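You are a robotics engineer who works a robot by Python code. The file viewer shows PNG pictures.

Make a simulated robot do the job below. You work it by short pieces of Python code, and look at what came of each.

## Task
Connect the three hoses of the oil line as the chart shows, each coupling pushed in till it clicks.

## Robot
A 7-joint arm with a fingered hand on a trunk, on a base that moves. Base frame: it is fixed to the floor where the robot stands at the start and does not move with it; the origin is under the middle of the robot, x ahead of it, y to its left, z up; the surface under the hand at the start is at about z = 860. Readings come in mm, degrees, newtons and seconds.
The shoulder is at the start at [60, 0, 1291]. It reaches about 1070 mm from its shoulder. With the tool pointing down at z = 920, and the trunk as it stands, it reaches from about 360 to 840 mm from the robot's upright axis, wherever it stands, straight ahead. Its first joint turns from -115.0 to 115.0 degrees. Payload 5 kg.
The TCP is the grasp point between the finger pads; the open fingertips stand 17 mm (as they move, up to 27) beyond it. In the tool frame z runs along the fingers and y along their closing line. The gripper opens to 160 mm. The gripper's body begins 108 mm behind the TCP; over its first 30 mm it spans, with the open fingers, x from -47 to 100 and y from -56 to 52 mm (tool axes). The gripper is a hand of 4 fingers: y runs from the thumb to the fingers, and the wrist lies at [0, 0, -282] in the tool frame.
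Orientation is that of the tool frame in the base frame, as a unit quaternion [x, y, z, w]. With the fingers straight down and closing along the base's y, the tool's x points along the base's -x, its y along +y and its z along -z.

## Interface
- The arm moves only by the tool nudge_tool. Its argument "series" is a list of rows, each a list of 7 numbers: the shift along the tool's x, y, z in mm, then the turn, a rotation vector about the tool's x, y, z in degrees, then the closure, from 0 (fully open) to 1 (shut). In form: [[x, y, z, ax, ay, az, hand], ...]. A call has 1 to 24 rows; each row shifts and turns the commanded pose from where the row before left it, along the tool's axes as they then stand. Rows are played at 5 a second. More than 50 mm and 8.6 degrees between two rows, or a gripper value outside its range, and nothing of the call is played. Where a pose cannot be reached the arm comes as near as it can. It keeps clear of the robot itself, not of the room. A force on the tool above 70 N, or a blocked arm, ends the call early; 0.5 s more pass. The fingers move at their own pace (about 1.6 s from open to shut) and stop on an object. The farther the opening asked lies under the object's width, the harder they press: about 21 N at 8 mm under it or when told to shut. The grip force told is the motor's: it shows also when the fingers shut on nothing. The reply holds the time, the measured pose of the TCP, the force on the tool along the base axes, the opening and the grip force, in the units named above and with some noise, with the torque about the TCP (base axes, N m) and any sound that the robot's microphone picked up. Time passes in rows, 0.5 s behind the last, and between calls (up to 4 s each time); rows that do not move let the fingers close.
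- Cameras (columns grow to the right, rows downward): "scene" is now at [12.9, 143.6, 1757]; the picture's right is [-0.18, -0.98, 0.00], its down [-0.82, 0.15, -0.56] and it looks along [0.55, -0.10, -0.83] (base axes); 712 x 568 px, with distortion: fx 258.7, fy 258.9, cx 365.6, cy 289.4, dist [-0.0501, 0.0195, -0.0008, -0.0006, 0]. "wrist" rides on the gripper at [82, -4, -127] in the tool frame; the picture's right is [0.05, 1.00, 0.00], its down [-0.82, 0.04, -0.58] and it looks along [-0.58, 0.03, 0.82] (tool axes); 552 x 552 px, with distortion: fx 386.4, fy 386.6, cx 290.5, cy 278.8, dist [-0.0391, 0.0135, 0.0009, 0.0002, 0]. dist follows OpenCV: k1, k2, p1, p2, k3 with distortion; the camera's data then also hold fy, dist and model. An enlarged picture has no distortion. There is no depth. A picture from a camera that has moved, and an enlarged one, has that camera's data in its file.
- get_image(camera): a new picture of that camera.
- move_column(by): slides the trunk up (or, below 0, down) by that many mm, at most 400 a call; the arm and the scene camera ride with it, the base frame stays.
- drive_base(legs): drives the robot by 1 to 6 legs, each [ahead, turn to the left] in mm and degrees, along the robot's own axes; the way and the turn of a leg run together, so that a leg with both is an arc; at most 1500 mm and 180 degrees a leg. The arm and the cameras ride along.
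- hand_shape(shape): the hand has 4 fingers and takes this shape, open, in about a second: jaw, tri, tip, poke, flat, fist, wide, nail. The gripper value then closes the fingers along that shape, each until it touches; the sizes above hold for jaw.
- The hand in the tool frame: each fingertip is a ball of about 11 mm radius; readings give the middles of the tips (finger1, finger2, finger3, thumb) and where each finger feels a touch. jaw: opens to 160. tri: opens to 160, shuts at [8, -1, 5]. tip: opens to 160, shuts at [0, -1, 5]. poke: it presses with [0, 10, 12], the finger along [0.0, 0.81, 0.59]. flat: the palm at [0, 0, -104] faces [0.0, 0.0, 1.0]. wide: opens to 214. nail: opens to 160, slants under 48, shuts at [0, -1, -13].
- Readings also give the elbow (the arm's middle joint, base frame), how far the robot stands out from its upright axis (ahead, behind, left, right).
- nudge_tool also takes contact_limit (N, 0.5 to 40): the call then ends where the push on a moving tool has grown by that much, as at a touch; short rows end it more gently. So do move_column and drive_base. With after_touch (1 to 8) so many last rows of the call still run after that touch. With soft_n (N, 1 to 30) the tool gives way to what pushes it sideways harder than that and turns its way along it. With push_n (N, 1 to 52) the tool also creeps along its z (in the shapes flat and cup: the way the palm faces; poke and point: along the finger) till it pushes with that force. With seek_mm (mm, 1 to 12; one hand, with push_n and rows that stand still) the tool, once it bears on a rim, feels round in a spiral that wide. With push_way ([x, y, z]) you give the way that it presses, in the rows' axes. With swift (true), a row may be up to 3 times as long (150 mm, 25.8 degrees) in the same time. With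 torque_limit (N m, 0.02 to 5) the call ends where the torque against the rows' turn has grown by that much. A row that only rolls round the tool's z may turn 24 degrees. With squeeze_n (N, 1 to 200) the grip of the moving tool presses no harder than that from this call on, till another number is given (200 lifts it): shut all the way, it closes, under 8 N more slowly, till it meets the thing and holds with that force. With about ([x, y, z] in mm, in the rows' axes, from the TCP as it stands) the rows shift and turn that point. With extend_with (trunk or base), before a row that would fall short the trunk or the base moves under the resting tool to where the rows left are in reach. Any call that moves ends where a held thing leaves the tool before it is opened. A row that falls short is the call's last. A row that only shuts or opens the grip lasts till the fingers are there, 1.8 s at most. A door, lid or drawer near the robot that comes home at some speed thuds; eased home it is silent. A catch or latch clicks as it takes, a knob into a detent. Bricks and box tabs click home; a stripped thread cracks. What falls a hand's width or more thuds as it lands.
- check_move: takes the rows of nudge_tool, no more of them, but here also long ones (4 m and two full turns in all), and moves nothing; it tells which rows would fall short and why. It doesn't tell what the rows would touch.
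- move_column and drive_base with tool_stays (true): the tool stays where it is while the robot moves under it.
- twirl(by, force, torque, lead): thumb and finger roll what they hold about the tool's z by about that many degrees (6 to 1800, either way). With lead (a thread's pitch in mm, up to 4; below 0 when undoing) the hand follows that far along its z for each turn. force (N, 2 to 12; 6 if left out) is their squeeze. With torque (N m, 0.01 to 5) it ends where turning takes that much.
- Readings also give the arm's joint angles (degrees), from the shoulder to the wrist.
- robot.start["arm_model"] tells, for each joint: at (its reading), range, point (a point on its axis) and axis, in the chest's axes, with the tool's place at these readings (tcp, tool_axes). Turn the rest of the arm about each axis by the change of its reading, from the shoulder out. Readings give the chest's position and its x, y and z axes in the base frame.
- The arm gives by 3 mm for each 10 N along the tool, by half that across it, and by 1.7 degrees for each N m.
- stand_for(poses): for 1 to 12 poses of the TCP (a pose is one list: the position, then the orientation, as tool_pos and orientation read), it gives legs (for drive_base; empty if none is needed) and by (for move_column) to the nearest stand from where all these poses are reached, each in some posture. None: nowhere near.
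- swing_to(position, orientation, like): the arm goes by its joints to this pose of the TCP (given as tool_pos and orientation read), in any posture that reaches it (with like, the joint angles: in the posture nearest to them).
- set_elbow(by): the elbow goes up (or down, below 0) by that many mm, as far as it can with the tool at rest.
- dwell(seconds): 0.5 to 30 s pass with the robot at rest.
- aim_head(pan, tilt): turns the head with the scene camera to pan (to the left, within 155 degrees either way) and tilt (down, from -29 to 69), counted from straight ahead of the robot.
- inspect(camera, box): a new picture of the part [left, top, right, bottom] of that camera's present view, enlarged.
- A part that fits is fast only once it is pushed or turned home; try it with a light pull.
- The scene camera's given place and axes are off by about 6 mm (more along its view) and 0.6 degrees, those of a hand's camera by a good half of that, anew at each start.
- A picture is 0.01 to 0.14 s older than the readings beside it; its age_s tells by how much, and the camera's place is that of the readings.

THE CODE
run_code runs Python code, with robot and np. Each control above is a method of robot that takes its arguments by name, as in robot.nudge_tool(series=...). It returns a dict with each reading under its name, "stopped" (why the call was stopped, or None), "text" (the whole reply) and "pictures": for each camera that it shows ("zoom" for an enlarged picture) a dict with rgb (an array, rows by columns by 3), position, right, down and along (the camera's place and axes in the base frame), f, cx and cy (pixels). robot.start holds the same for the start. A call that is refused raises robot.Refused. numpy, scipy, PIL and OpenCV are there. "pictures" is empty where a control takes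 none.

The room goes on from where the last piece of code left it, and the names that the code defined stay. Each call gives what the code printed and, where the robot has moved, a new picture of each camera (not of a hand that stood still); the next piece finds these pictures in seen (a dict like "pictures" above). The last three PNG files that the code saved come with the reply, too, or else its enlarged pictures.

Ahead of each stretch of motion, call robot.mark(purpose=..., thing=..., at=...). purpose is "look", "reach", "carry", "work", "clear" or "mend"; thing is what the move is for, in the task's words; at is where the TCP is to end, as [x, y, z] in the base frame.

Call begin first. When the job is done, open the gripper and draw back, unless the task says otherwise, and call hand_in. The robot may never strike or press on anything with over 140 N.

Request:
begin()

```text
The code runs in /workdir/runs/start0.
t: 0.0
tool_pos: [517.7, -131.8, 1284.0]
orientation: [0.0, 1.0, 0.0, 0.0]
contact_force: [-0.7, -0.3, 0.3]
wrist_torque: [-0.02, -0.01, 0.0]
width: 159.9
grip_force: 0.0
shape: jaw
fingertips: [[30.6, 90.2, 7.8], [-0.3, 89.8, 7.8], [-30.6, 90.4, 7.4], [0.0, -91.8, 4.9]]
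joint angles: [8.2, 8.4, -8.6, 102.5, -22.2, 82.0, -130.7]
elbow: [150.1, -18.2, 1666.8]
trunk travel left (down, up): [-900.0, 90.0]
robot x, y, heading: [1.6, -3.3, 0.2]
stands out: [584.0, 302.0, 345.0, 345.0]
chest position: [0.4, 0.3, 1290.6]
chest axes: [[1.0, 0.0, 0.0], [0.0, 1.0, 0.0], [0.0, 0.0, 1.0]]
head pan, tilt: [-10.2, 56.3]
at 0 s; pictures: scene, wrist
```

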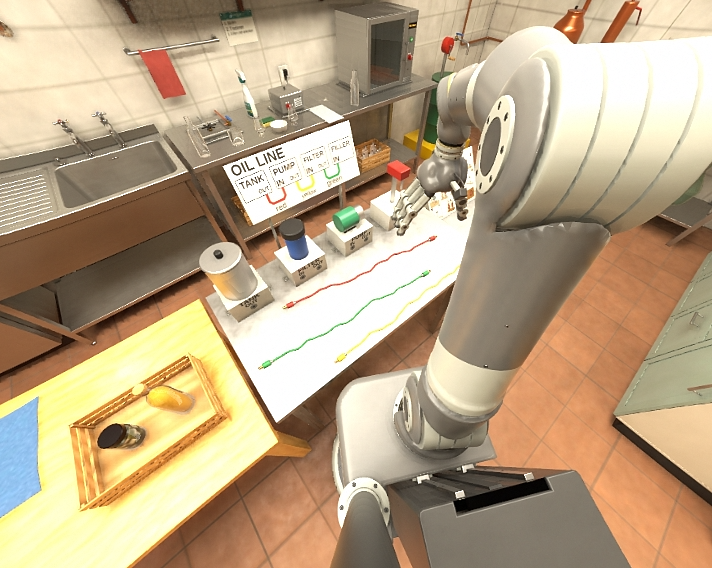

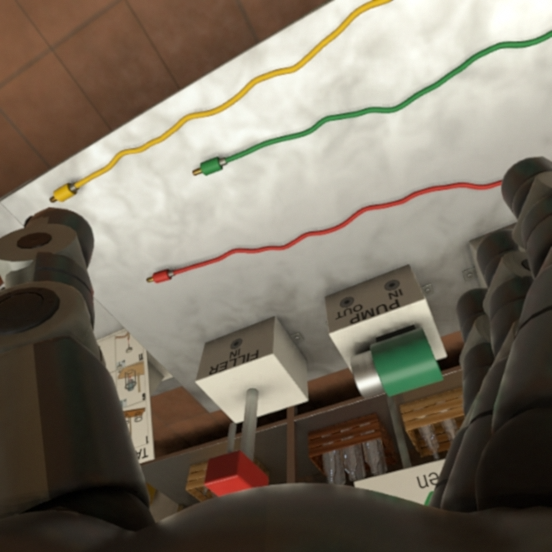

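```python
print(robot.start.keys())
print(robot.start['arm_model'])
for k,v in robot.start['pictures'].items():
    print(k,{a:b for a,b in v.items() if a!='rgb'})
r1=robot.inspect(camera='scene',box=[215,110,375,230])
r2=robot.inspect(camera='scene',box=[190,200,350,330])
r3=robot.inspect(camera='scene',box=[310,140,480,280])
print(r1['text'])
```

```text
dict_keys(['stopped', 'text', 't', 'tool_pos', 'orientation', 'contact_force', 'wrist_torque', 'width', 'grip_force', 'shape', 'fingertips', 'joint angles', 'elbow', 'trunk travel left (down, up)', 'robot x, y, heading', 'stands out', 'chest position', 'chest axes', 'head pan, tilt', 'pictures', 'arm_model'])
{'at': [8.21, 8.39, -8.64, 102.45, -22.16, 82.02, -130.73], 'range': [[-112.0, 112.0], [-18.0, 155.0], [-147.0, 147.0], [2.0, 147.0], [-164.0, 164.0], [-164.0, 164.0], [-172.0, 172.0]], 'point': [[60.0, 0.0, -99.9], [59.9, 0.0, 0.1], [76.7, -2.5, 114.9], [153.2, -19.5, 377.1], [279.3, -57.6, 369.5], [518.0, -131.7, 274.8], [518.0, -131.7, 204.8]], 'axis': [[0.0, 0.0, -1.0], [0.1428, 0.9898, 0.0], [0.1444, -0.0209, 0.9893], [0.2883, 0.9573, -0.0219], [0.8932, -0.2771, -0.3542], [0.5652, 0.6561, -0.5], [0.0001, 0.0001, -1.0]], 'slides': [False, False, False, False, False, False, False], 'tcp': [518.1, -131.7, -6.9], 'tool_axes': [[-1.0, 0.0002, -0.0001], [0.0002, 1.0, 0.0001], [0.0001, 0.0001, -1.0]]}
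scene {'position': array([  12.9,  143.6, 1757. ]), 'right': array([-0.1768, -0.9842,  0.    ]), 'down': array([-0.8184,  0.147 , -0.5555]), 'along': array([ 0.5467, -0.0982, -0.8315]), 'f': 258.7, 'cx': 365.6, 'cy': 289.4, 'fy': 258.9, 'dist': array([-0.0501,  0.0195, -0.0008, -0.0006,  0.    ]), 'model': 'radial', 'age_s': 0.022}
wrist {'position': array([ 437.3, -136.4, 1412.2]), 'right': array([-5.270e-02,  9.986e-01, -6.000e-04]), 'down': array([0.8165, 0.0434, 0.5758]), 'along': array([ 0.5751,  0.0299, -0.8175]), 'f': 386.4, 'cx': 290.5, 'cy': 278.8, 'fy': 386.6, 'dist': array([-0.0391,  0.0135,  0.0009,  0.0002,  0.    ]), 'model': 'radial', 'age_s': 0.04}
4.33 times; it has an f, cx and cy of its own
at 0 s; pictures: 002_zoom.png, 003_zoom.png, 004_zoom.png
```

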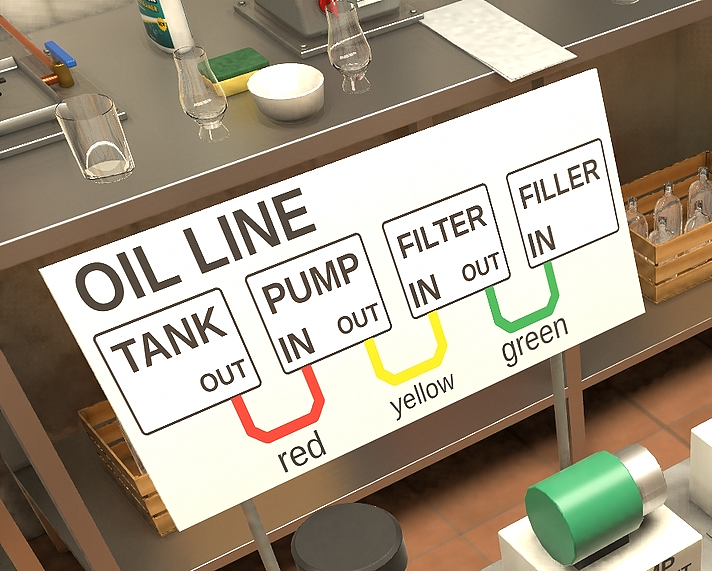

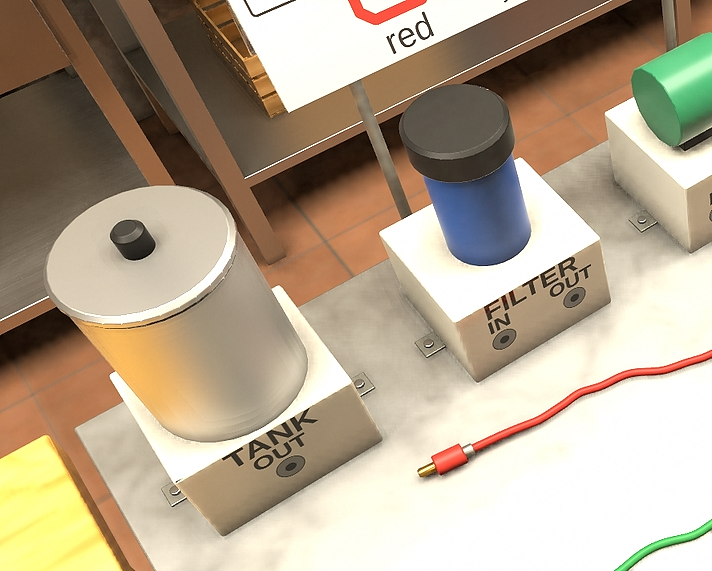

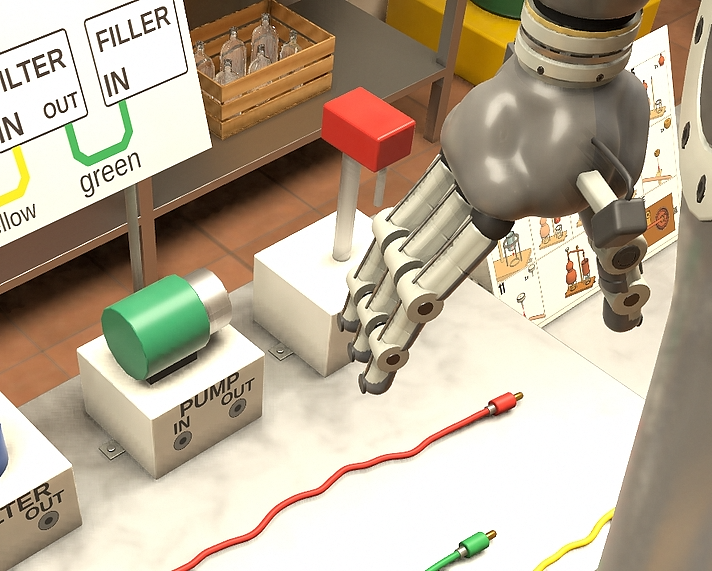

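```python
import cv2, pickle
from PIL import Image
from scipy.spatial.transform import Rotation as Rot
Z={}
def zoom(name,cam,box):
    r=robot.inspect(camera=cam,box=box)
    p=r['pictures']['zoom']; Z[name]=p
    return p
def show(name,p=None):
    p=Z[name] if p is None else p
    Image.fromarray(p['rgb'].astype(np.uint8)).save(name+'.png')
zoom('w1','wrist',[130,230,250,330])
zoom('w2','wrist',[190,260,320,430])
zoom('w3','wrist',[310,240,460,410])
for k in ['w1','w2','w3']:
    print(k,{a:b for a,b in Z[k].items() if a!='rgb'},Z[k]['rgb'].shape)
```

```text
w1 {'position': array([ 437.3, -136.4, 1412.2]), 'right': array([-5.270e-02,  9.986e-01, -6.000e-04]), 'down': array([0.8165, 0.0434, 0.5758]), 'along': array([ 0.5751,  0.0299, -0.8175]), 'f': 1759.7, 'cx': 736.6, 'cy': 270.9, 'age_s': 0.04} (552, 552, 3)
w2 {'position': array([ 437.3, -136.4, 1412.2]), 'right': array([-5.270e-02,  9.986e-01, -6.000e-04]), 'down': array([0.8165, 0.0434, 0.5758]), 'along': array([ 0.5751,  0.0299, -0.8175]), 'f': 1246.8, 'cx': 391.4, 'cy': 60.8, 'age_s': 0.04} (552, 552, 3)
w3 {'position': array([ 437.3, -136.4, 1412.2]), 'right': array([-5.270e-02,  9.986e-01, -6.000e-04]), 'down': array([0.8165, 0.0434, 0.5758]), 'along': array([ 0.5751,  0.0299, -0.8175]), 'f': 1243.6, 'cx': -31.1, 'cy': 125.9, 'age_s': 0.04} (552, 552, 3)
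at 0 s; pictures: 005_zoom.png, 006_zoom.png, 007_zoom.png
```

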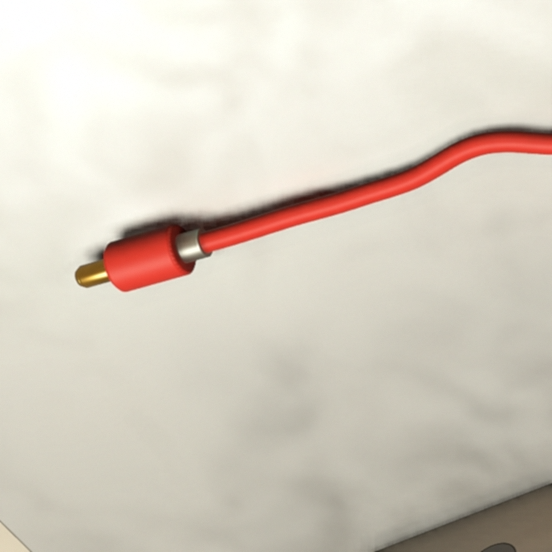

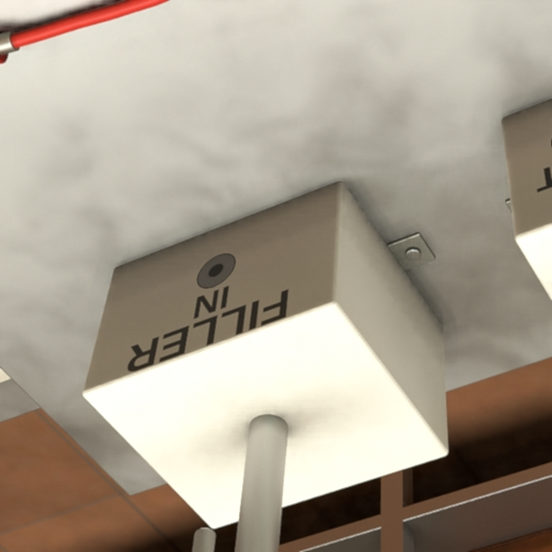

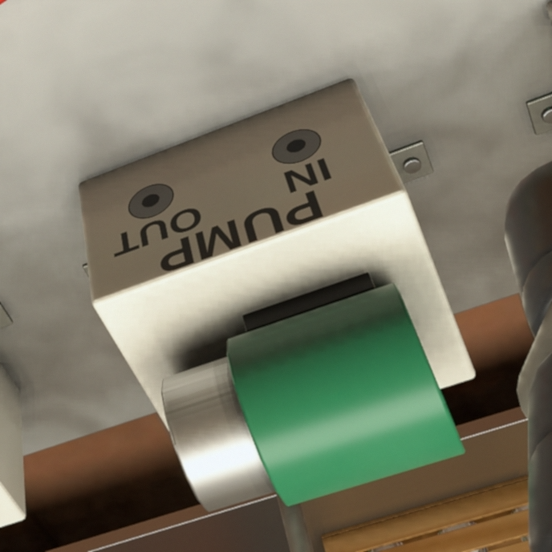

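```python
def ray(p,u,v):
    if 'dist' in p and p.get('dist') is not None:
        K=np.array([[p['f'],0,p['cx']],[0,p.get('fy',p['f']),p['cy']],[0,0,1]])
        x,y=cv2.undistortPoints(np.array([[[u,v]]],float),K,np.array(p['dist'],float))[0,0]
    else:
        x=(u-p['cx'])/p['f'];y=(v-p['cy'])/p['f']
    d=x*np.array(p['right'])+y*np.array(p['down'])+np.array(p['along'])
    return np.array(p['position'],float),d/np.linalg.norm(d)
def onz(p,u,v,z):
    o,d=ray(p,u,v); return o+d*(z-o[2])/d[2]
def onplane(p,u,v,P,n):
    o,d=ray(p,u,v); return o+d*np.dot(P-o,n)/np.dot(d,n)
def tri(*obs):
    A=np.zeros((3,3));b=np.zeros(3);rs=[ray(*o) for o in obs]
    for o,d in rs:
        M=np.eye(3)-np.outer(d,d);A+=M;b+=M@o
    X=np.linalg.solve(A,b)
    return X,[round(float(np.linalg.norm(np.cross(X-o,d))),1) for o,d in rs]
def proj(p,X):
    X=np.array(X,float)-p['position']
    c=np.array([X@p['right'],X@p['down'],X@p['along']])
    if 'dist' in p and p.get('dist') is not None:
        K=np.array([[p['f'],0,p['cx']],[0,p.get('fy',p['f']),p['cy']],[0,0,1]])
        return cv2.projectPoints(c[None],np.zeros(3),np.zeros(3),K,np.array(p['dist'],float))[0][0,0]
    return np.array([p['cx']+p['f']*c[0]/c[2],p['cy']+p['f']*c[1]/c[2]])
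np.set_printoptions(precision=1,suppress=True)
zoom('s1','scene',[320,185,440,280])
zoom('s2','scene',[210,240,330,335])
zoom('s3','scene',[245,290,365,385])
```

```text
at 0 s; pictures: 008_zoom.png, 009_zoom.png, 010_zoom.png
```

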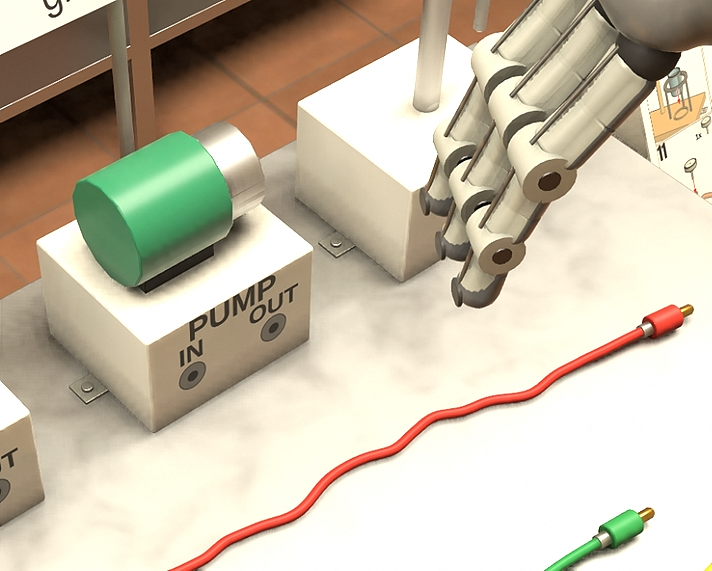

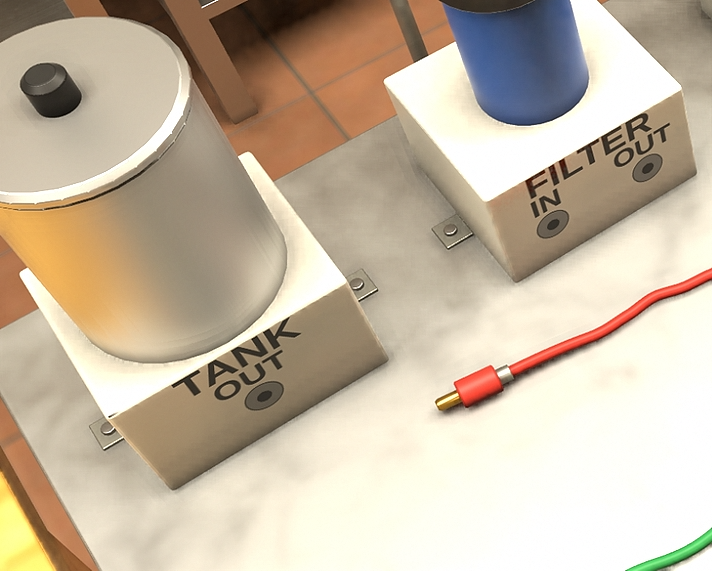

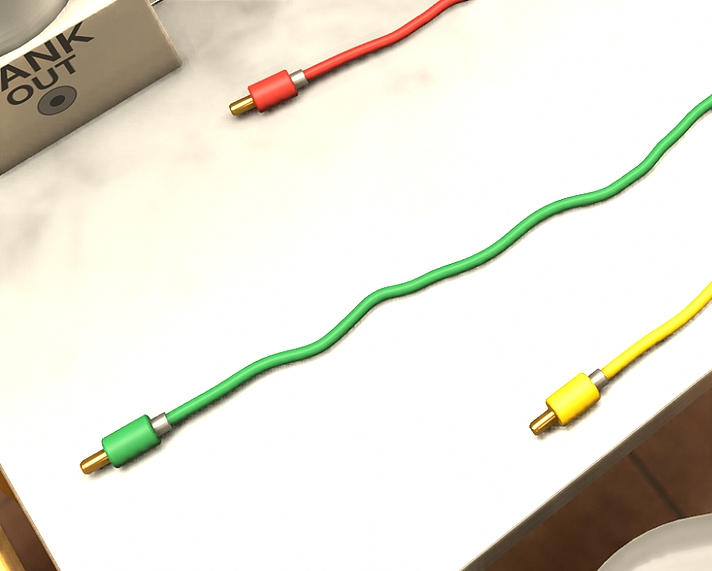

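```python
s1,s2,s3,w1,w2,w3=[Z[k] for k in ['s1','s2','s3','w1','w2','w3']]
print('pump in',tri((s1,192,375),(w3,296,146)))
print('pump out',tri((s1,273.5,327),(w3,151,201)))
print('pump bl',tri((s1,153,432),(w3,352,78)))
print('pump br',tri((s1,309,343),(w3,80,184)))
print('pump tl',tri((s1,148,344),(w3,404,190)))
print('pump tr',tri((s1,312,254),(w3,94,301)))
print('pump back tl',tri((s1,36,242),(w3,474,377)))
print('filler bl',tri((s1,403,283),(w2,342,182)))
print('filler back tl',tri((s1,298,102),(w2,447,455)))
print('red tip',tri((s1,692,308),(w1,77,278)))
print('red body',tri((s1,663,321),(w1,147,259)))
print('screw',tri((s1,87,387),(w3,411,165)), tri((s1,336,243),(w2,413,253)))
S0=robot.start['pictures']['scene'];W0=robot.start['pictures']['wrist']
for nm,p,u,v,z in [('tank bl',s2,175,490,860),('tank br',s2,387,360,860),('filt bl',s2,516,282,860),('filt br',s2,696,174,860),('pump bl',s1,153,432,860),('pump br',s1,309,343,860),
  ('w pump bl',w3,352,78,860),('w pump br',w3,80,184,860),('w filler bl',w2,342,182,860),('w filler br',w2,115,268,860),
  ('redL tip',s2,437,405,869),('redL body',s2,478,386,869),('redL fer',s2,511,372,869),('grnL tip',s3,82,468,869),('grnL body',s3,131,440,869),('grnL fer',s3,168,420,869),
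  ('yelL tip',s3,532,429,869),('yelL body',s3,573,398,869),('yelL fer',s3,603,375,869),
  ('redR tip',s1,692,308,869),('redR body',s1,663,321,869),('redR fer',s1,640,332,869),('grnR tip',s1,654,512,869),('grnR body',s1,622,527,869),('grnR fer',s1,597,541,869),
  ('w redR tip',w1,77,278,869),('w redR body',w1,147,259,869),('w redR fer',w1,205,242,869),('w yelR',W0,64,192,869),('w grnR',W0,210,166,869),
  ('table corner near left',S0,277,421,860),('table far left',S0,205,298,860),('w edge',W0,0,200,860),('w edge',W0,330,0,860)]:
    print(nm,onz(p,u,v,z))
```

```text
pump in (array([817.6,  57.7, 884.8]), [4.8, 4.8])
pump out (array([859.4, -13.5, 882.9]), [4.3, 4.3])
pump bl (array([797.7,  92.7, 847.5]), [5.3, 5.3])
pump br (array([882.9, -47.1, 837.3]), [2.7, 2.7])
pump tl (array([795.6,  91.1, 947.6]), [4.4, 4.4])
pump tr (array([884.7, -47.1, 933.8]), [1.9, 1.9])
pump back tl (array([922.1, 162.3, 943.9]), [3.6, 3.6])
filler bl (array([ 936.4, -139.4,  837.9]), [3.2, 3.2])
filler back tl (array([1065.6,  -70. ,  934.5]), [2.3, 2.3])
red tip (array([ 852.8, -369.3,  850.8]), [5.5, 5.5])
red body (array([ 844.6, -341.8,  848.1]), [5.6, 5.6])
screw (array([853.3, 138.9, 848.5]), [4.9, 4.9]) (array([994.6, -92.8, 837.2]), [3.7, 3.7])
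tank bl [537.7 548.6 860. ]
tank br [615.3 412.5 860. ]
filt bl [665.9 321.9 860. ]
filt br [742.  184.4 860. ]
pump bl [793.3  95.2 860. ]
pump br [864.8 -41.8 860. ]
w pump bl [784.1  84.4 860. ]
w pump br [862.3 -51.8 860. ]
w filler bl [ 913.4 -140.3  860. ]
w filler br [ 990.1 -277.4  860. ]
redL tip [566.9 375.8 869. ]
redL body [577.1 348.2 869. ]
redL fer [584.3 325.7 869. ]
grnL tip [337.8 461.9 869. ]
grnL body [349.6 434.3 869. ]
grnL fer [358. 413. 869.]
yelL tip [314.2 200.1 869. ]
yelL body [328.6 173.8 869. ]
yelL fer [339.6 154.1 869. ]
redR tip [ 839.4 -354.8  869. ]
redR body [ 829.5 -326.9  869. ]
redR fer [ 821.  -304.7  869. ]
grnR tip [ 643.2 -258.1  869. ]
grnR body [ 634.  -230.6  869. ]
grnR fer [ 624.9 -208.8  869. ]
w redR tip [ 836.  -365.8  869. ]
w redR body [ 825.7 -338.1  869. ]
w redR fer [ 816.8 -315.4  869. ]
w yelR [ 677.9 -465.1  869. ]
w grnR [ 628.1 -242.2  869. ]
table corner near left [161.1 400.5 860. ]
table far left [677.7 700.1 860. ]
w edge [ 699.7 -575.6  860. ]
w edge [423.6 -91.1 860. ]
at 0 s; pictures: none, as the robot has not moved
```

```python
robot.mark(purpose='reach',thing='red hose coupling',at=[577,345,875])
r=robot.hand_shape(shape='tip')
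print(r['text'])
zoom('b1','scene',[230,330,470,522])
zoom('b2','scene',[380,170,620,362])
zoom('b3','scene',[370,110,500,250])
```

```text
t: 0.9
tool_pos: [517.7, -131.8, 1284.1]
orientation: [0.0, 1.0, 0.0, 0.0]
contact_force: [-0.7, 0.4, 0.1]
wrist_torque: [0.02, 0.01, 0.01]
width: 159.9
grip_force: 0.1
shape: tip
fingertips: [[30.0, 123.3, -13.7], [-0.3, 89.8, 7.8], [-30.2, 122.9, -13.3], [0.3, -92.5, 3.6]]
joint angles: [8.2, 8.4, -8.6, 102.4, -22.1, 82.0, -130.7]
elbow: [150.1, -18.2, 1666.8]
trunk travel left (down, up): [-900.0, 90.0]
robot x, y, heading: [1.6, -3.3, 0.2]
stands out: [584.0, 302.0, 345.0, 345.0]
chest position: [0.4, 0.3, 1290.6]
chest axes: [[1.0, 0.0, -0.0001], [0.0, 1.0, 0.0], [0.0001, 0.0, 1.0]]
head pan, tilt: [-10.2, 56.3]
at 1 s; pictures: scene, wrist, 012_zoom.png, 013_zoom.png, 014_zoom.png
```

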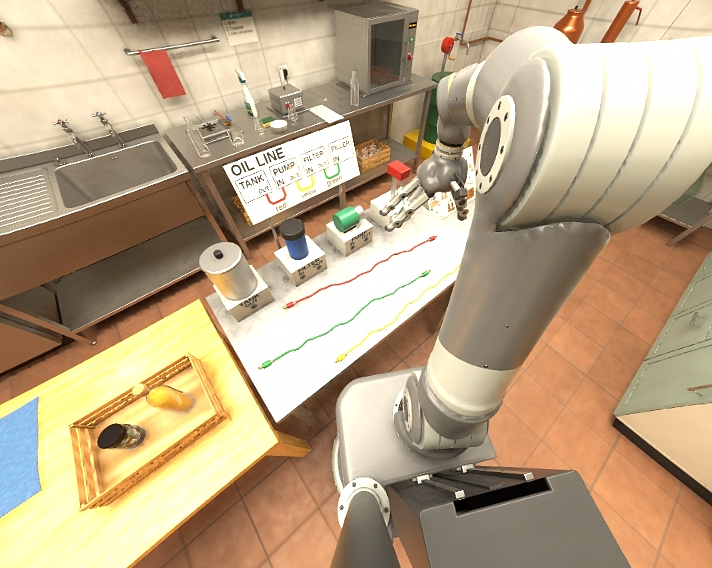

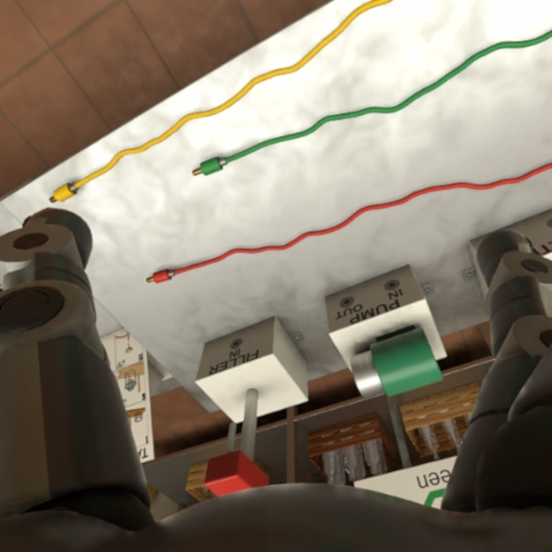

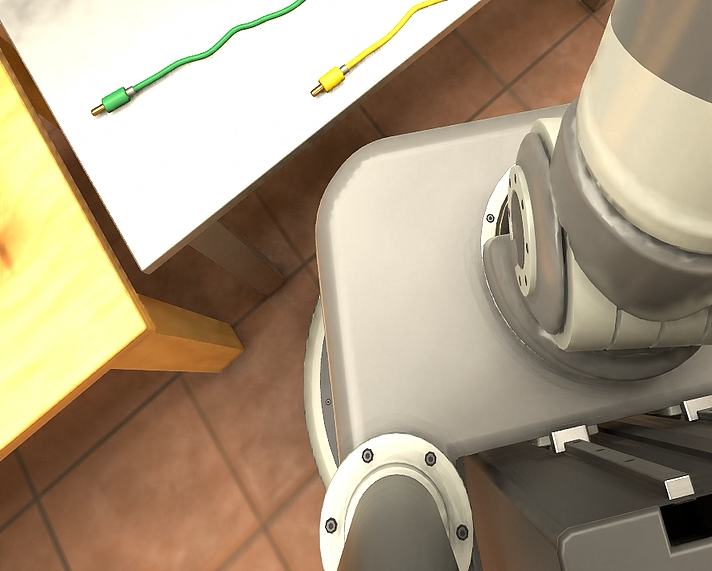

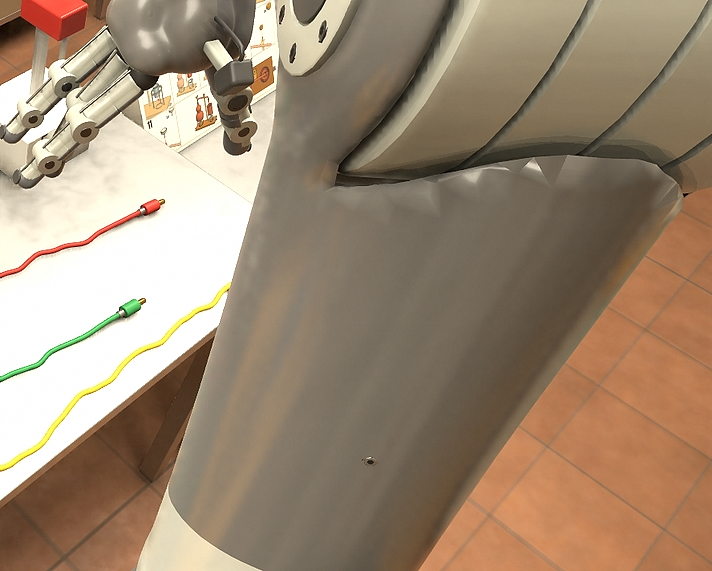

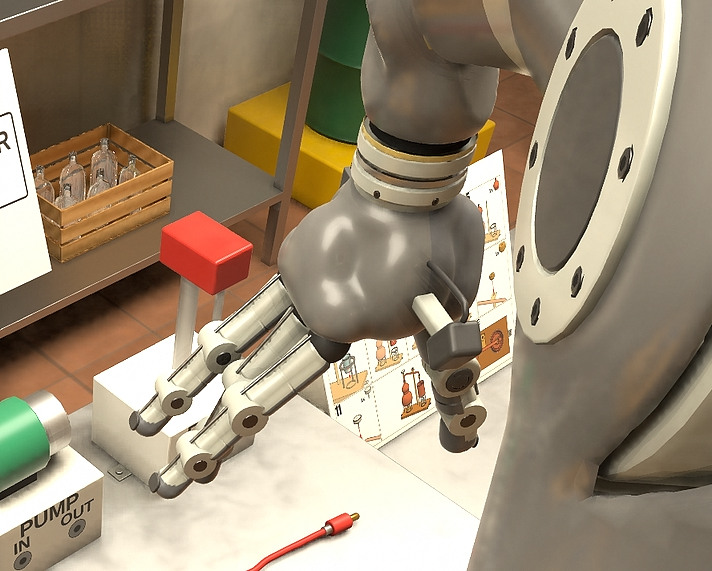

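```python
AM=robot.start['arm_model']
q_at=np.array(AM['at']);PT=np.array(AM['point']);AX=np.array(AM['axis']);AX/=np.linalg.norm(AX,axis=1)[:,None]
RNG=np.array(AM['range'])
def fk(q,full=False):
    R=np.eye(3);t=np.zeros(3);pts=[];axs=[]
    for i in range(7):
        pts.append(R@PT[i]+t);axs.append(R@AX[i])
        Ri=Rot.from_rotvec(AX[i]*np.radians(q[i]-q_at[i])).as_matrix()
        t=R@(PT[i]-Ri@PT[i])+t;R=R@Ri
    p=R@np.array(AM['tcp'])+t;Rt=R@np.array(AM['tool_axes']).T
    return (p,Rt,np.array(pts),np.array(axs)) if full else (p,Rt)
def ik(p,R,q0,it=100,q3=None):
    q=np.array(q0,float)
    for k in range(it):
        pp,Rr,pts,axs=fk(q,True)
        e=np.r_[(p-pp)/300,Rot.from_matrix(R@Rr.T).as_rotvec()]
        J=np.vstack([np.cross(axs,pp-pts).T/300,axs.T])
        if q3 is not None:
            J=np.vstack([J,np.eye(7)[2]*0.3]);e=np.r_[e,0.3*np.radians(q3-q[2])]
        if np.linalg.norm(e)<1e-4:break
        dq=J.T@np.linalg.solve(J@J.T+1e-3*np.eye(len(e)),e)
        dq*=min(1,0.3/np.abs(dq).max())
        q+=np.degrees(dq)
    return q,np.linalg.norm(e[:6])
TH=np.radians(29.5)
N=np.array([np.cos(TH),np.sin(TH),0]);L=np.array([-np.sin(TH),np.cos(TH),0]);UP=np.array([0,0,1.])
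def T(n,l,z): return n*N+l*L+z*UP
def nl(p): return np.array([p@N,p@L,p[2]])
def hd(deg): return np.array([np.cos(np.radians(deg)),np.sin(np.radians(deg)),0])
def toolR(a,tilt=35,roll=0):
    # a: coupling axis (toward its tip); camera behind; roll>0 lifts the fingers' side
    a=a/np.linalg.norm(a);y=np.cross(UP,a);y/=np.linalg.norm(y);u=np.cross(a,y)
    t=np.radians(tilt);z=a*np.sin(t)-u*np.cos(t);x=np.cross(y,z)
    return Rot.from_rotvec(a*np.radians(roll)).as_matrix()@np.column_stack([x,y,z])
poses={'redL':(T(673,19,875),hd(109)),'tank':(T(705,134,905),N),'redR':(T(561,-580,875),hd(-70)),'pumpIn':(T(705,-345,905),N),
 'grnR':(T(438,-512,875),hd(-70)),'filler':(T(705,-650,905),N),'grnL':(T(518,100,875),hd(112)),'filtOut':(T(705,-166,905),N),
 'yelL':(T(371,-10,875),hd(119)),'filtIn':(T(705,-86,905),N),'yelR':(T(361,-738,875),hd(-60)),'pumpOut':(T(705,-425,905),N)}
def tochest(p,R,bx,by,h,cz):
    Rb=Rot.from_euler('z',h,degrees=True).as_matrix()
    return Rb.T@(p-np.array([bx,by,cz])),Rb.T@R
def wrap(q): return (q+180)%360-180
for stand in [(0,0,0,1290.6),(128,-226,0,1290.6)]:
  print(stand)
  for k,(p,a) in poses.items():
    pc,Rc=tochest(p,toolR(a),*stand)
    out=[]
    for sg in [1,-1]:
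        best=None
        for q5 in [-120,-40,40,120]:
            for q7 in [-120,0,120]:
                q,e=ik(pc,Rc,[-np.degrees(np.arctan2(pc[1],pc[0])),30,0,90,q5,sg*80,q7],60,q3=0)
                q=wrap(q)
                if e<1e-3 and np.sign(q[5])==sg and q[3]>0: best=q;break
            if best is not None:break
        out.append(None if best is None else np.round(best).astype(int))
    print(k,out[0],out[1])
```

```text
(0, 0, 0, 1290.6)
redL [-19  64   0  85  40  53 122] [ -19   64    0   85 -112  -53  -30]
tank [ -48   54    0  104 -143   18   60] [ -48   54    0  104   46  -18 -111]
redR [  7  71   0  69 -68  44   8] [   7   71    0   69  134  -44 -150]
pumpIn [  3  59   0  91  86  21 146] [  3  59   0  91 -84 -21 -24]
grnR [  9  58   0 101 -96  35  44] [   9   58    0  101  102  -35 -118]
filler None None
grnL [-26  54   0 116  68  41  97] [-26  54   0 116 -90 -41 -61]
filtOut [-14  53   0 106 141  18 105] [-14  53   0 106 -29 -18 -65]
yelL [ -5  52   0 131  60  39  75] [  -5   52    0  131 -100  -39  -84]
filtIn [-23  52   0 109 162  19  93] [-23  52   0 109  -9 -19 -78]
yelR [ 31  67   0  78 -84  19   8] [  31   67    0   78  106  -19 -162]
pumpOut [  9  64   0  80  63  26 162] [   9   64    0   80 -103  -26   -5]
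(128, -226, 0, 1290.6)
redL [-44  65   0  83  56  40 137] [ -44   65    0   83 -104  -40  -22]
tank [-70  66   0  75 -71  29   0] [ -70   66    0   75  123  -29 -166]
redR [-16  60   0  96 -75  47  39] [ -16   60    0   96  129  -47 -117]
pumpIn [-23  52   0 109 162  19  93] [-23  52   0 109  -8 -19 -78]
grnR [-21  53   0 120 -91  41  68] [-21  53   0 120 111 -41 -91]
filler [  7  61   0  85  73  23 155] [  7  61   0  85 -96 -23 -13]
grnL [-57  57   0 106  90  33 112] [-57  57   0 106 -73 -33 -51]
filtOut [ -44   53    0  107 -154   19   68] [ -44   53    0  107   35  -19 -103]
yelL [-50  51   0 133 105  43  73] [-50  51   0 133 -53 -43 -85]
filtIn [ -52   55    0  102 -131   18   52] [ -52   55    0  102   58  -18 -119]
yelR [  14   53    0  120 -134   35   71] [ 14  53   0 120  64 -35 -91]
pumpOut [-14  53   0 106 142  18 105] [-14  53   0 106 -29 -18 -65]
at 1 s; pictures: none, as the robot has not moved
```

```python
b1,b2=Z['b1'],Z['b2']
print('leg FL',nl(onz(b1,268,295,0)),nl(onz(b1,283,280,0)),'leg FR',nl(onz(b2,152,482,0)),nl(onz(b2,140,468,0)))
print('wood leg',onz(b1,243,350,0),onz(b1,218,373,0))
for z in [1130,1170]:
    print('platform',onz(b1,340,165,z),onz(b1,450,122,z),onz(b1,318,240,z))
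for z in [100,200,300,400]:
    print('base rim',z,onz(b1,303,385,z),onz(b1,318,300,z),onz(b1,322,470,z))
stand=(110,-10,-10,1290.6)
for k,(p,a) in poses.items():
    pc,Rc=tochest(p,toolR(a),*stand)
    best=None
    for q5 in [-120,-40,40,120]:
        for q7 in [-120,0,120]:
            q,e=ik(pc,Rc,[-np.degrees(np.arctan2(pc[1],pc[0])),30,0,90,q5,-80,q7],60,q3=0);q=wrap(q)
            if e<1e-3 and q[5]<0 and q[3]>0: best=q;break
        if best is not None:break
    print(k,None if best is None else np.round(best))
def plist(p,R): return [float(v) for v in np.r_[p,Rot.from_matrix(R).as_quat()]]
print(robot.stand_for(poses=[plist(p,toolR(a)) for p,a in poses.values()])['text'])
zoom('b4','scene',[300,390,420,520])
zoom('b5','scene',[390,270,510,390])
```

```text
leg FL [369.5 241.5   0. ] [372.4 201.6   0. ] leg FR [ 365.3 -759.7    0. ] [ 411.6 -765.1    0. ]
wood leg [114.3 449.2   0. ] [ 84.3 500.3   0. ]
platform [ 163.3  167.3 1130. ] [ 181.3   71.8 1130. ] [ 111.2  191.3 1130. ]
platform [ 153.7  165.8 1170. ] [ 170.6   76.4 1170. ] [ 104.9  188.3 1170. ]
base rim 100 [ 33.6 325.4 100. ] [165.9 282.1 100. ] [-96.1 305.3 100. ]
base rim 200 [ 32.3 314.4 200. ] [156.7 273.8 200. ] [-89.5 295.6 200. ]
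base rim 300 [ 31.1 303.5 300. ] [147.5 265.4 300. ] [-82.9 285.8 300. ]
base rim 400 [ 29.8 292.5 400. ] [138.2 257.  400. ] [-76.4 276.  400. ]
redL [-35.  57.  -0. 104. -98. -43. -48.]
tank [ -70.   51.   -0.  113.   55.  -26. -104.]
redR [  -4.   60.   -0.   96.  111.  -37. -125.]
pumpIn [ -9.  51.   0. 113. -44. -26. -61.]
grnR [ -2.  53.  -0. 121.  80. -38. -90.]
filler [  14.   70.   -0.   65. -116.  -40.    4.]
grnL [-46.  52.   0. 129. -64. -41. -81.]
filtOut [-30.  48.   0. 123.  -4. -31. -79.]
yelL [ -23.   53.    0.  146.  -68.  -40. -114.]
filtIn [-42.  48.   0. 124.  11. -32. -83.]
yelR [  25.   58.   -0.  101.   55.  -21. -113.]
pumpOut [ -1.  54.   0. 104. -66. -25. -45.]
legs: [[0.0, -45.0], [212.1, 0.0], [0.0, 45.0]]
by: 0.0
at 1 s; pictures: scene, wrist, 017_zoom.png, 018_zoom.png
```

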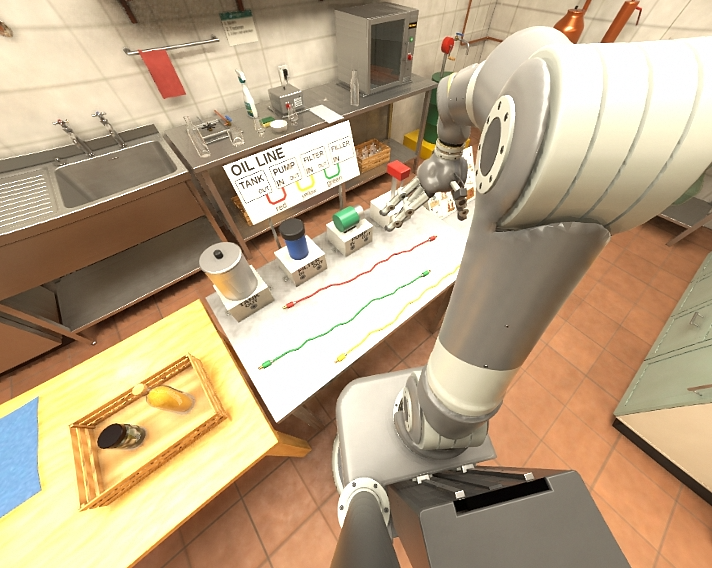

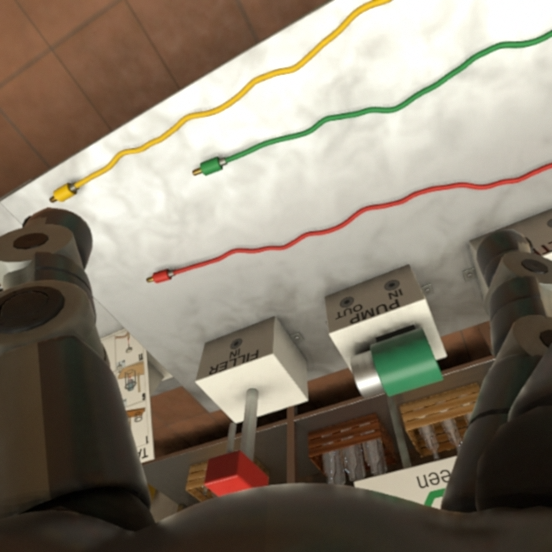

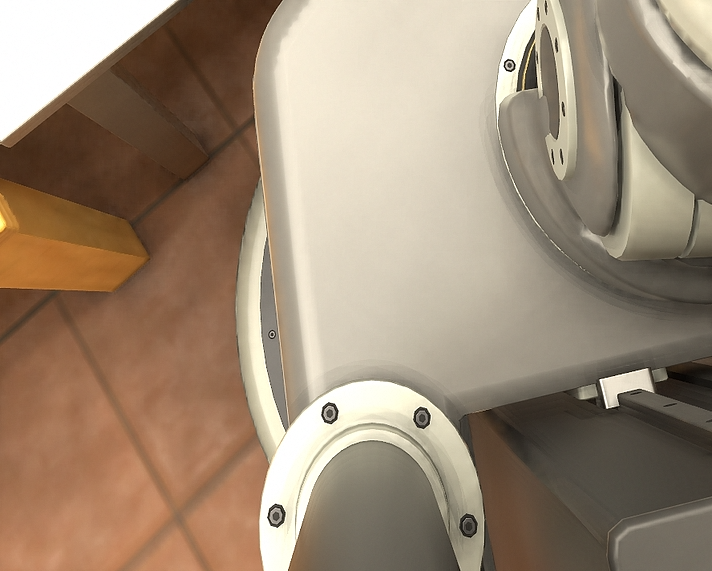

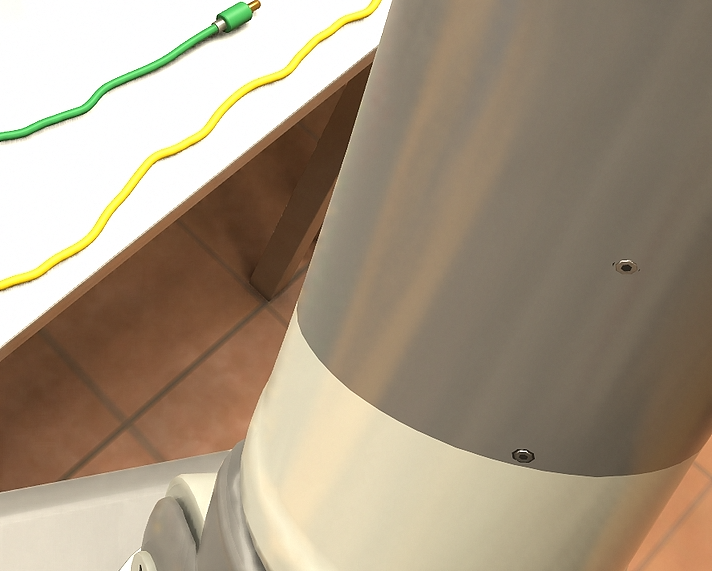

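```python
print('cabinet',onz(S0,614,428,0),onz(S0,712,492,0))
robot.mark(purpose='reach',thing='red hose coupling',at=[577,345,875])
r=robot.drive_base(legs=[[30,-60],[170,0],[25,70]])
print(r['text'])
```

```text
cabinet [ -116.2 -1391.2     0. ] [ -456.8 -1670.6     0. ]
t: 8.1
tool_pos: [665.7, -182.7, 1282.6]
orientation: [-0.107, 0.994, 0.0, 0.001]
contact_force: [0.0, -0.4, 0.1]
wrist_torque: [0.04, 0.02, 0.01]
width: 159.9
grip_force: 0.1
shape: tip
fingertips: [[29.9, 124.0, -15.4], [0.5, 89.8, 6.1], [-29.4, 124.4, -15.0], [0.3, -92.5, 3.6]]
joint angles: [8.2, 8.4, -8.6, 102.5, -22.2, 82.0, -130.6]
elbow: [286.2, -151.1, 1666.9]
trunk travel left (down, up): [-900.0, 90.0]
robot x, y, heading: [132.4, -164.3, 12.5]
stands out: [584.0, 302.0, 345.0, 345.0]
chest position: [131.4, -165.1, 1291.1]
chest axes: [[0.9768, 0.2142, 0.0001], [-0.2142, 0.9768, 0.0002], [0.0, -0.0002, 1.0]]
head pan, tilt: [-10.2, 56.3]
at 8 s; pictures: scene, wrist
```

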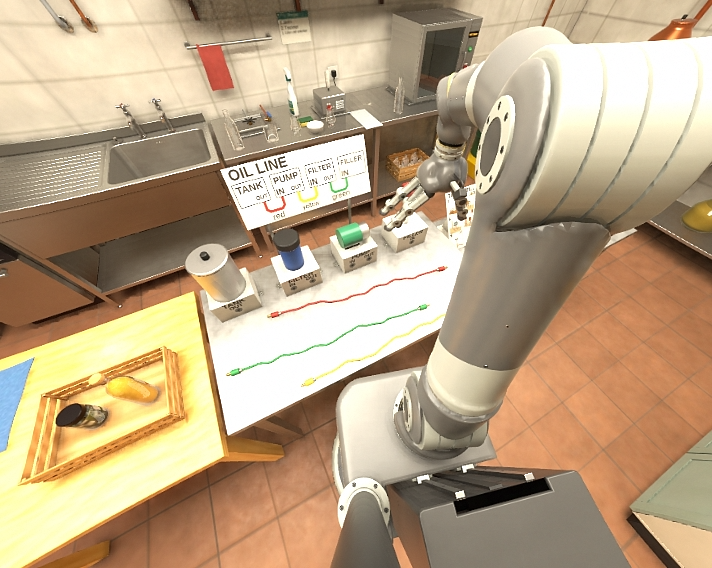

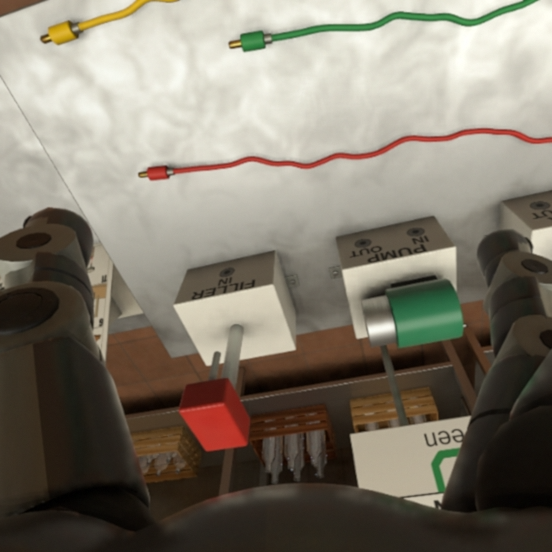

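```python
S1,W1=seen['scene'],seen['wrist']
R_last=r
zoom('w4','wrist',[165,230,315,380]);zoom('w5','wrist',[325,200,475,350]);zoom('w6','wrist',[120,130,210,220])
```

```text
at 8 s; pictures: 022_zoom.png, 023_zoom.png, 024_zoom.png
```

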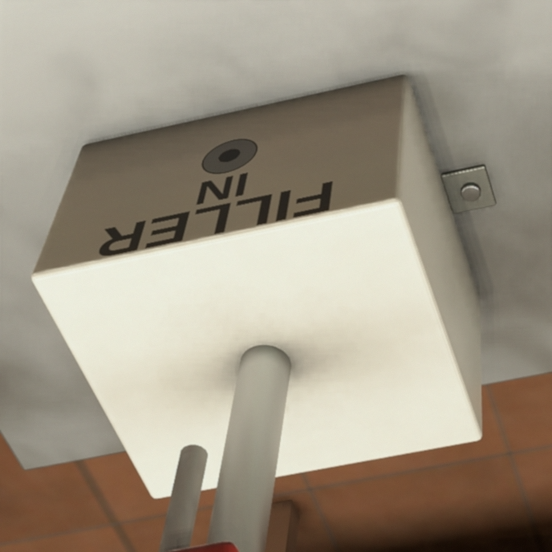

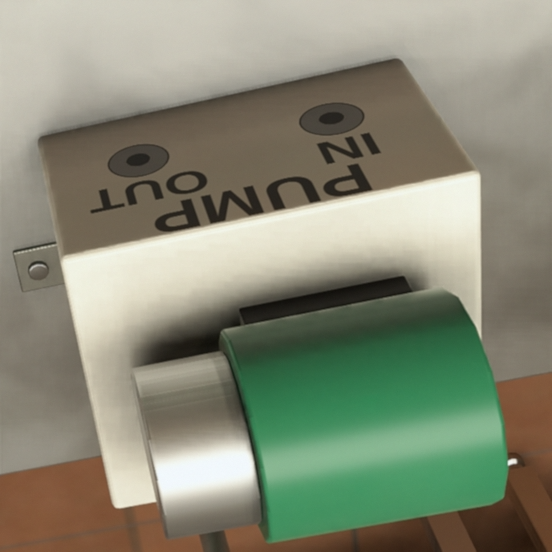

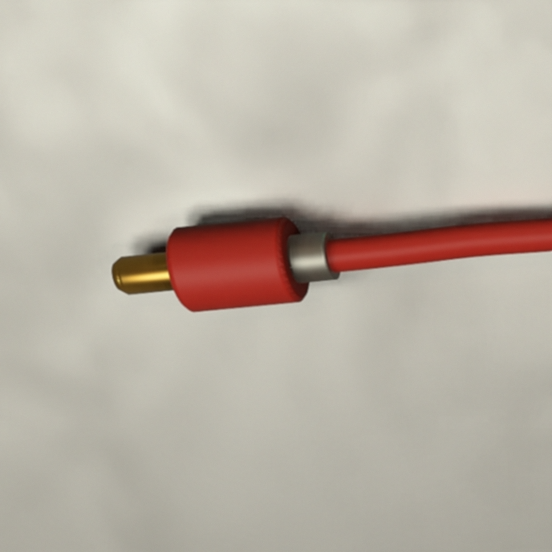

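```python
zoom('s4','scene',[180,240,300,335]);zoom('s5','scene',[265,215,385,310]);zoom('s6','scene',[340,200,460,295])
```

```text
at 8 s; pictures: 025_zoom.png, 026_zoom.png, 027_zoom.png
```

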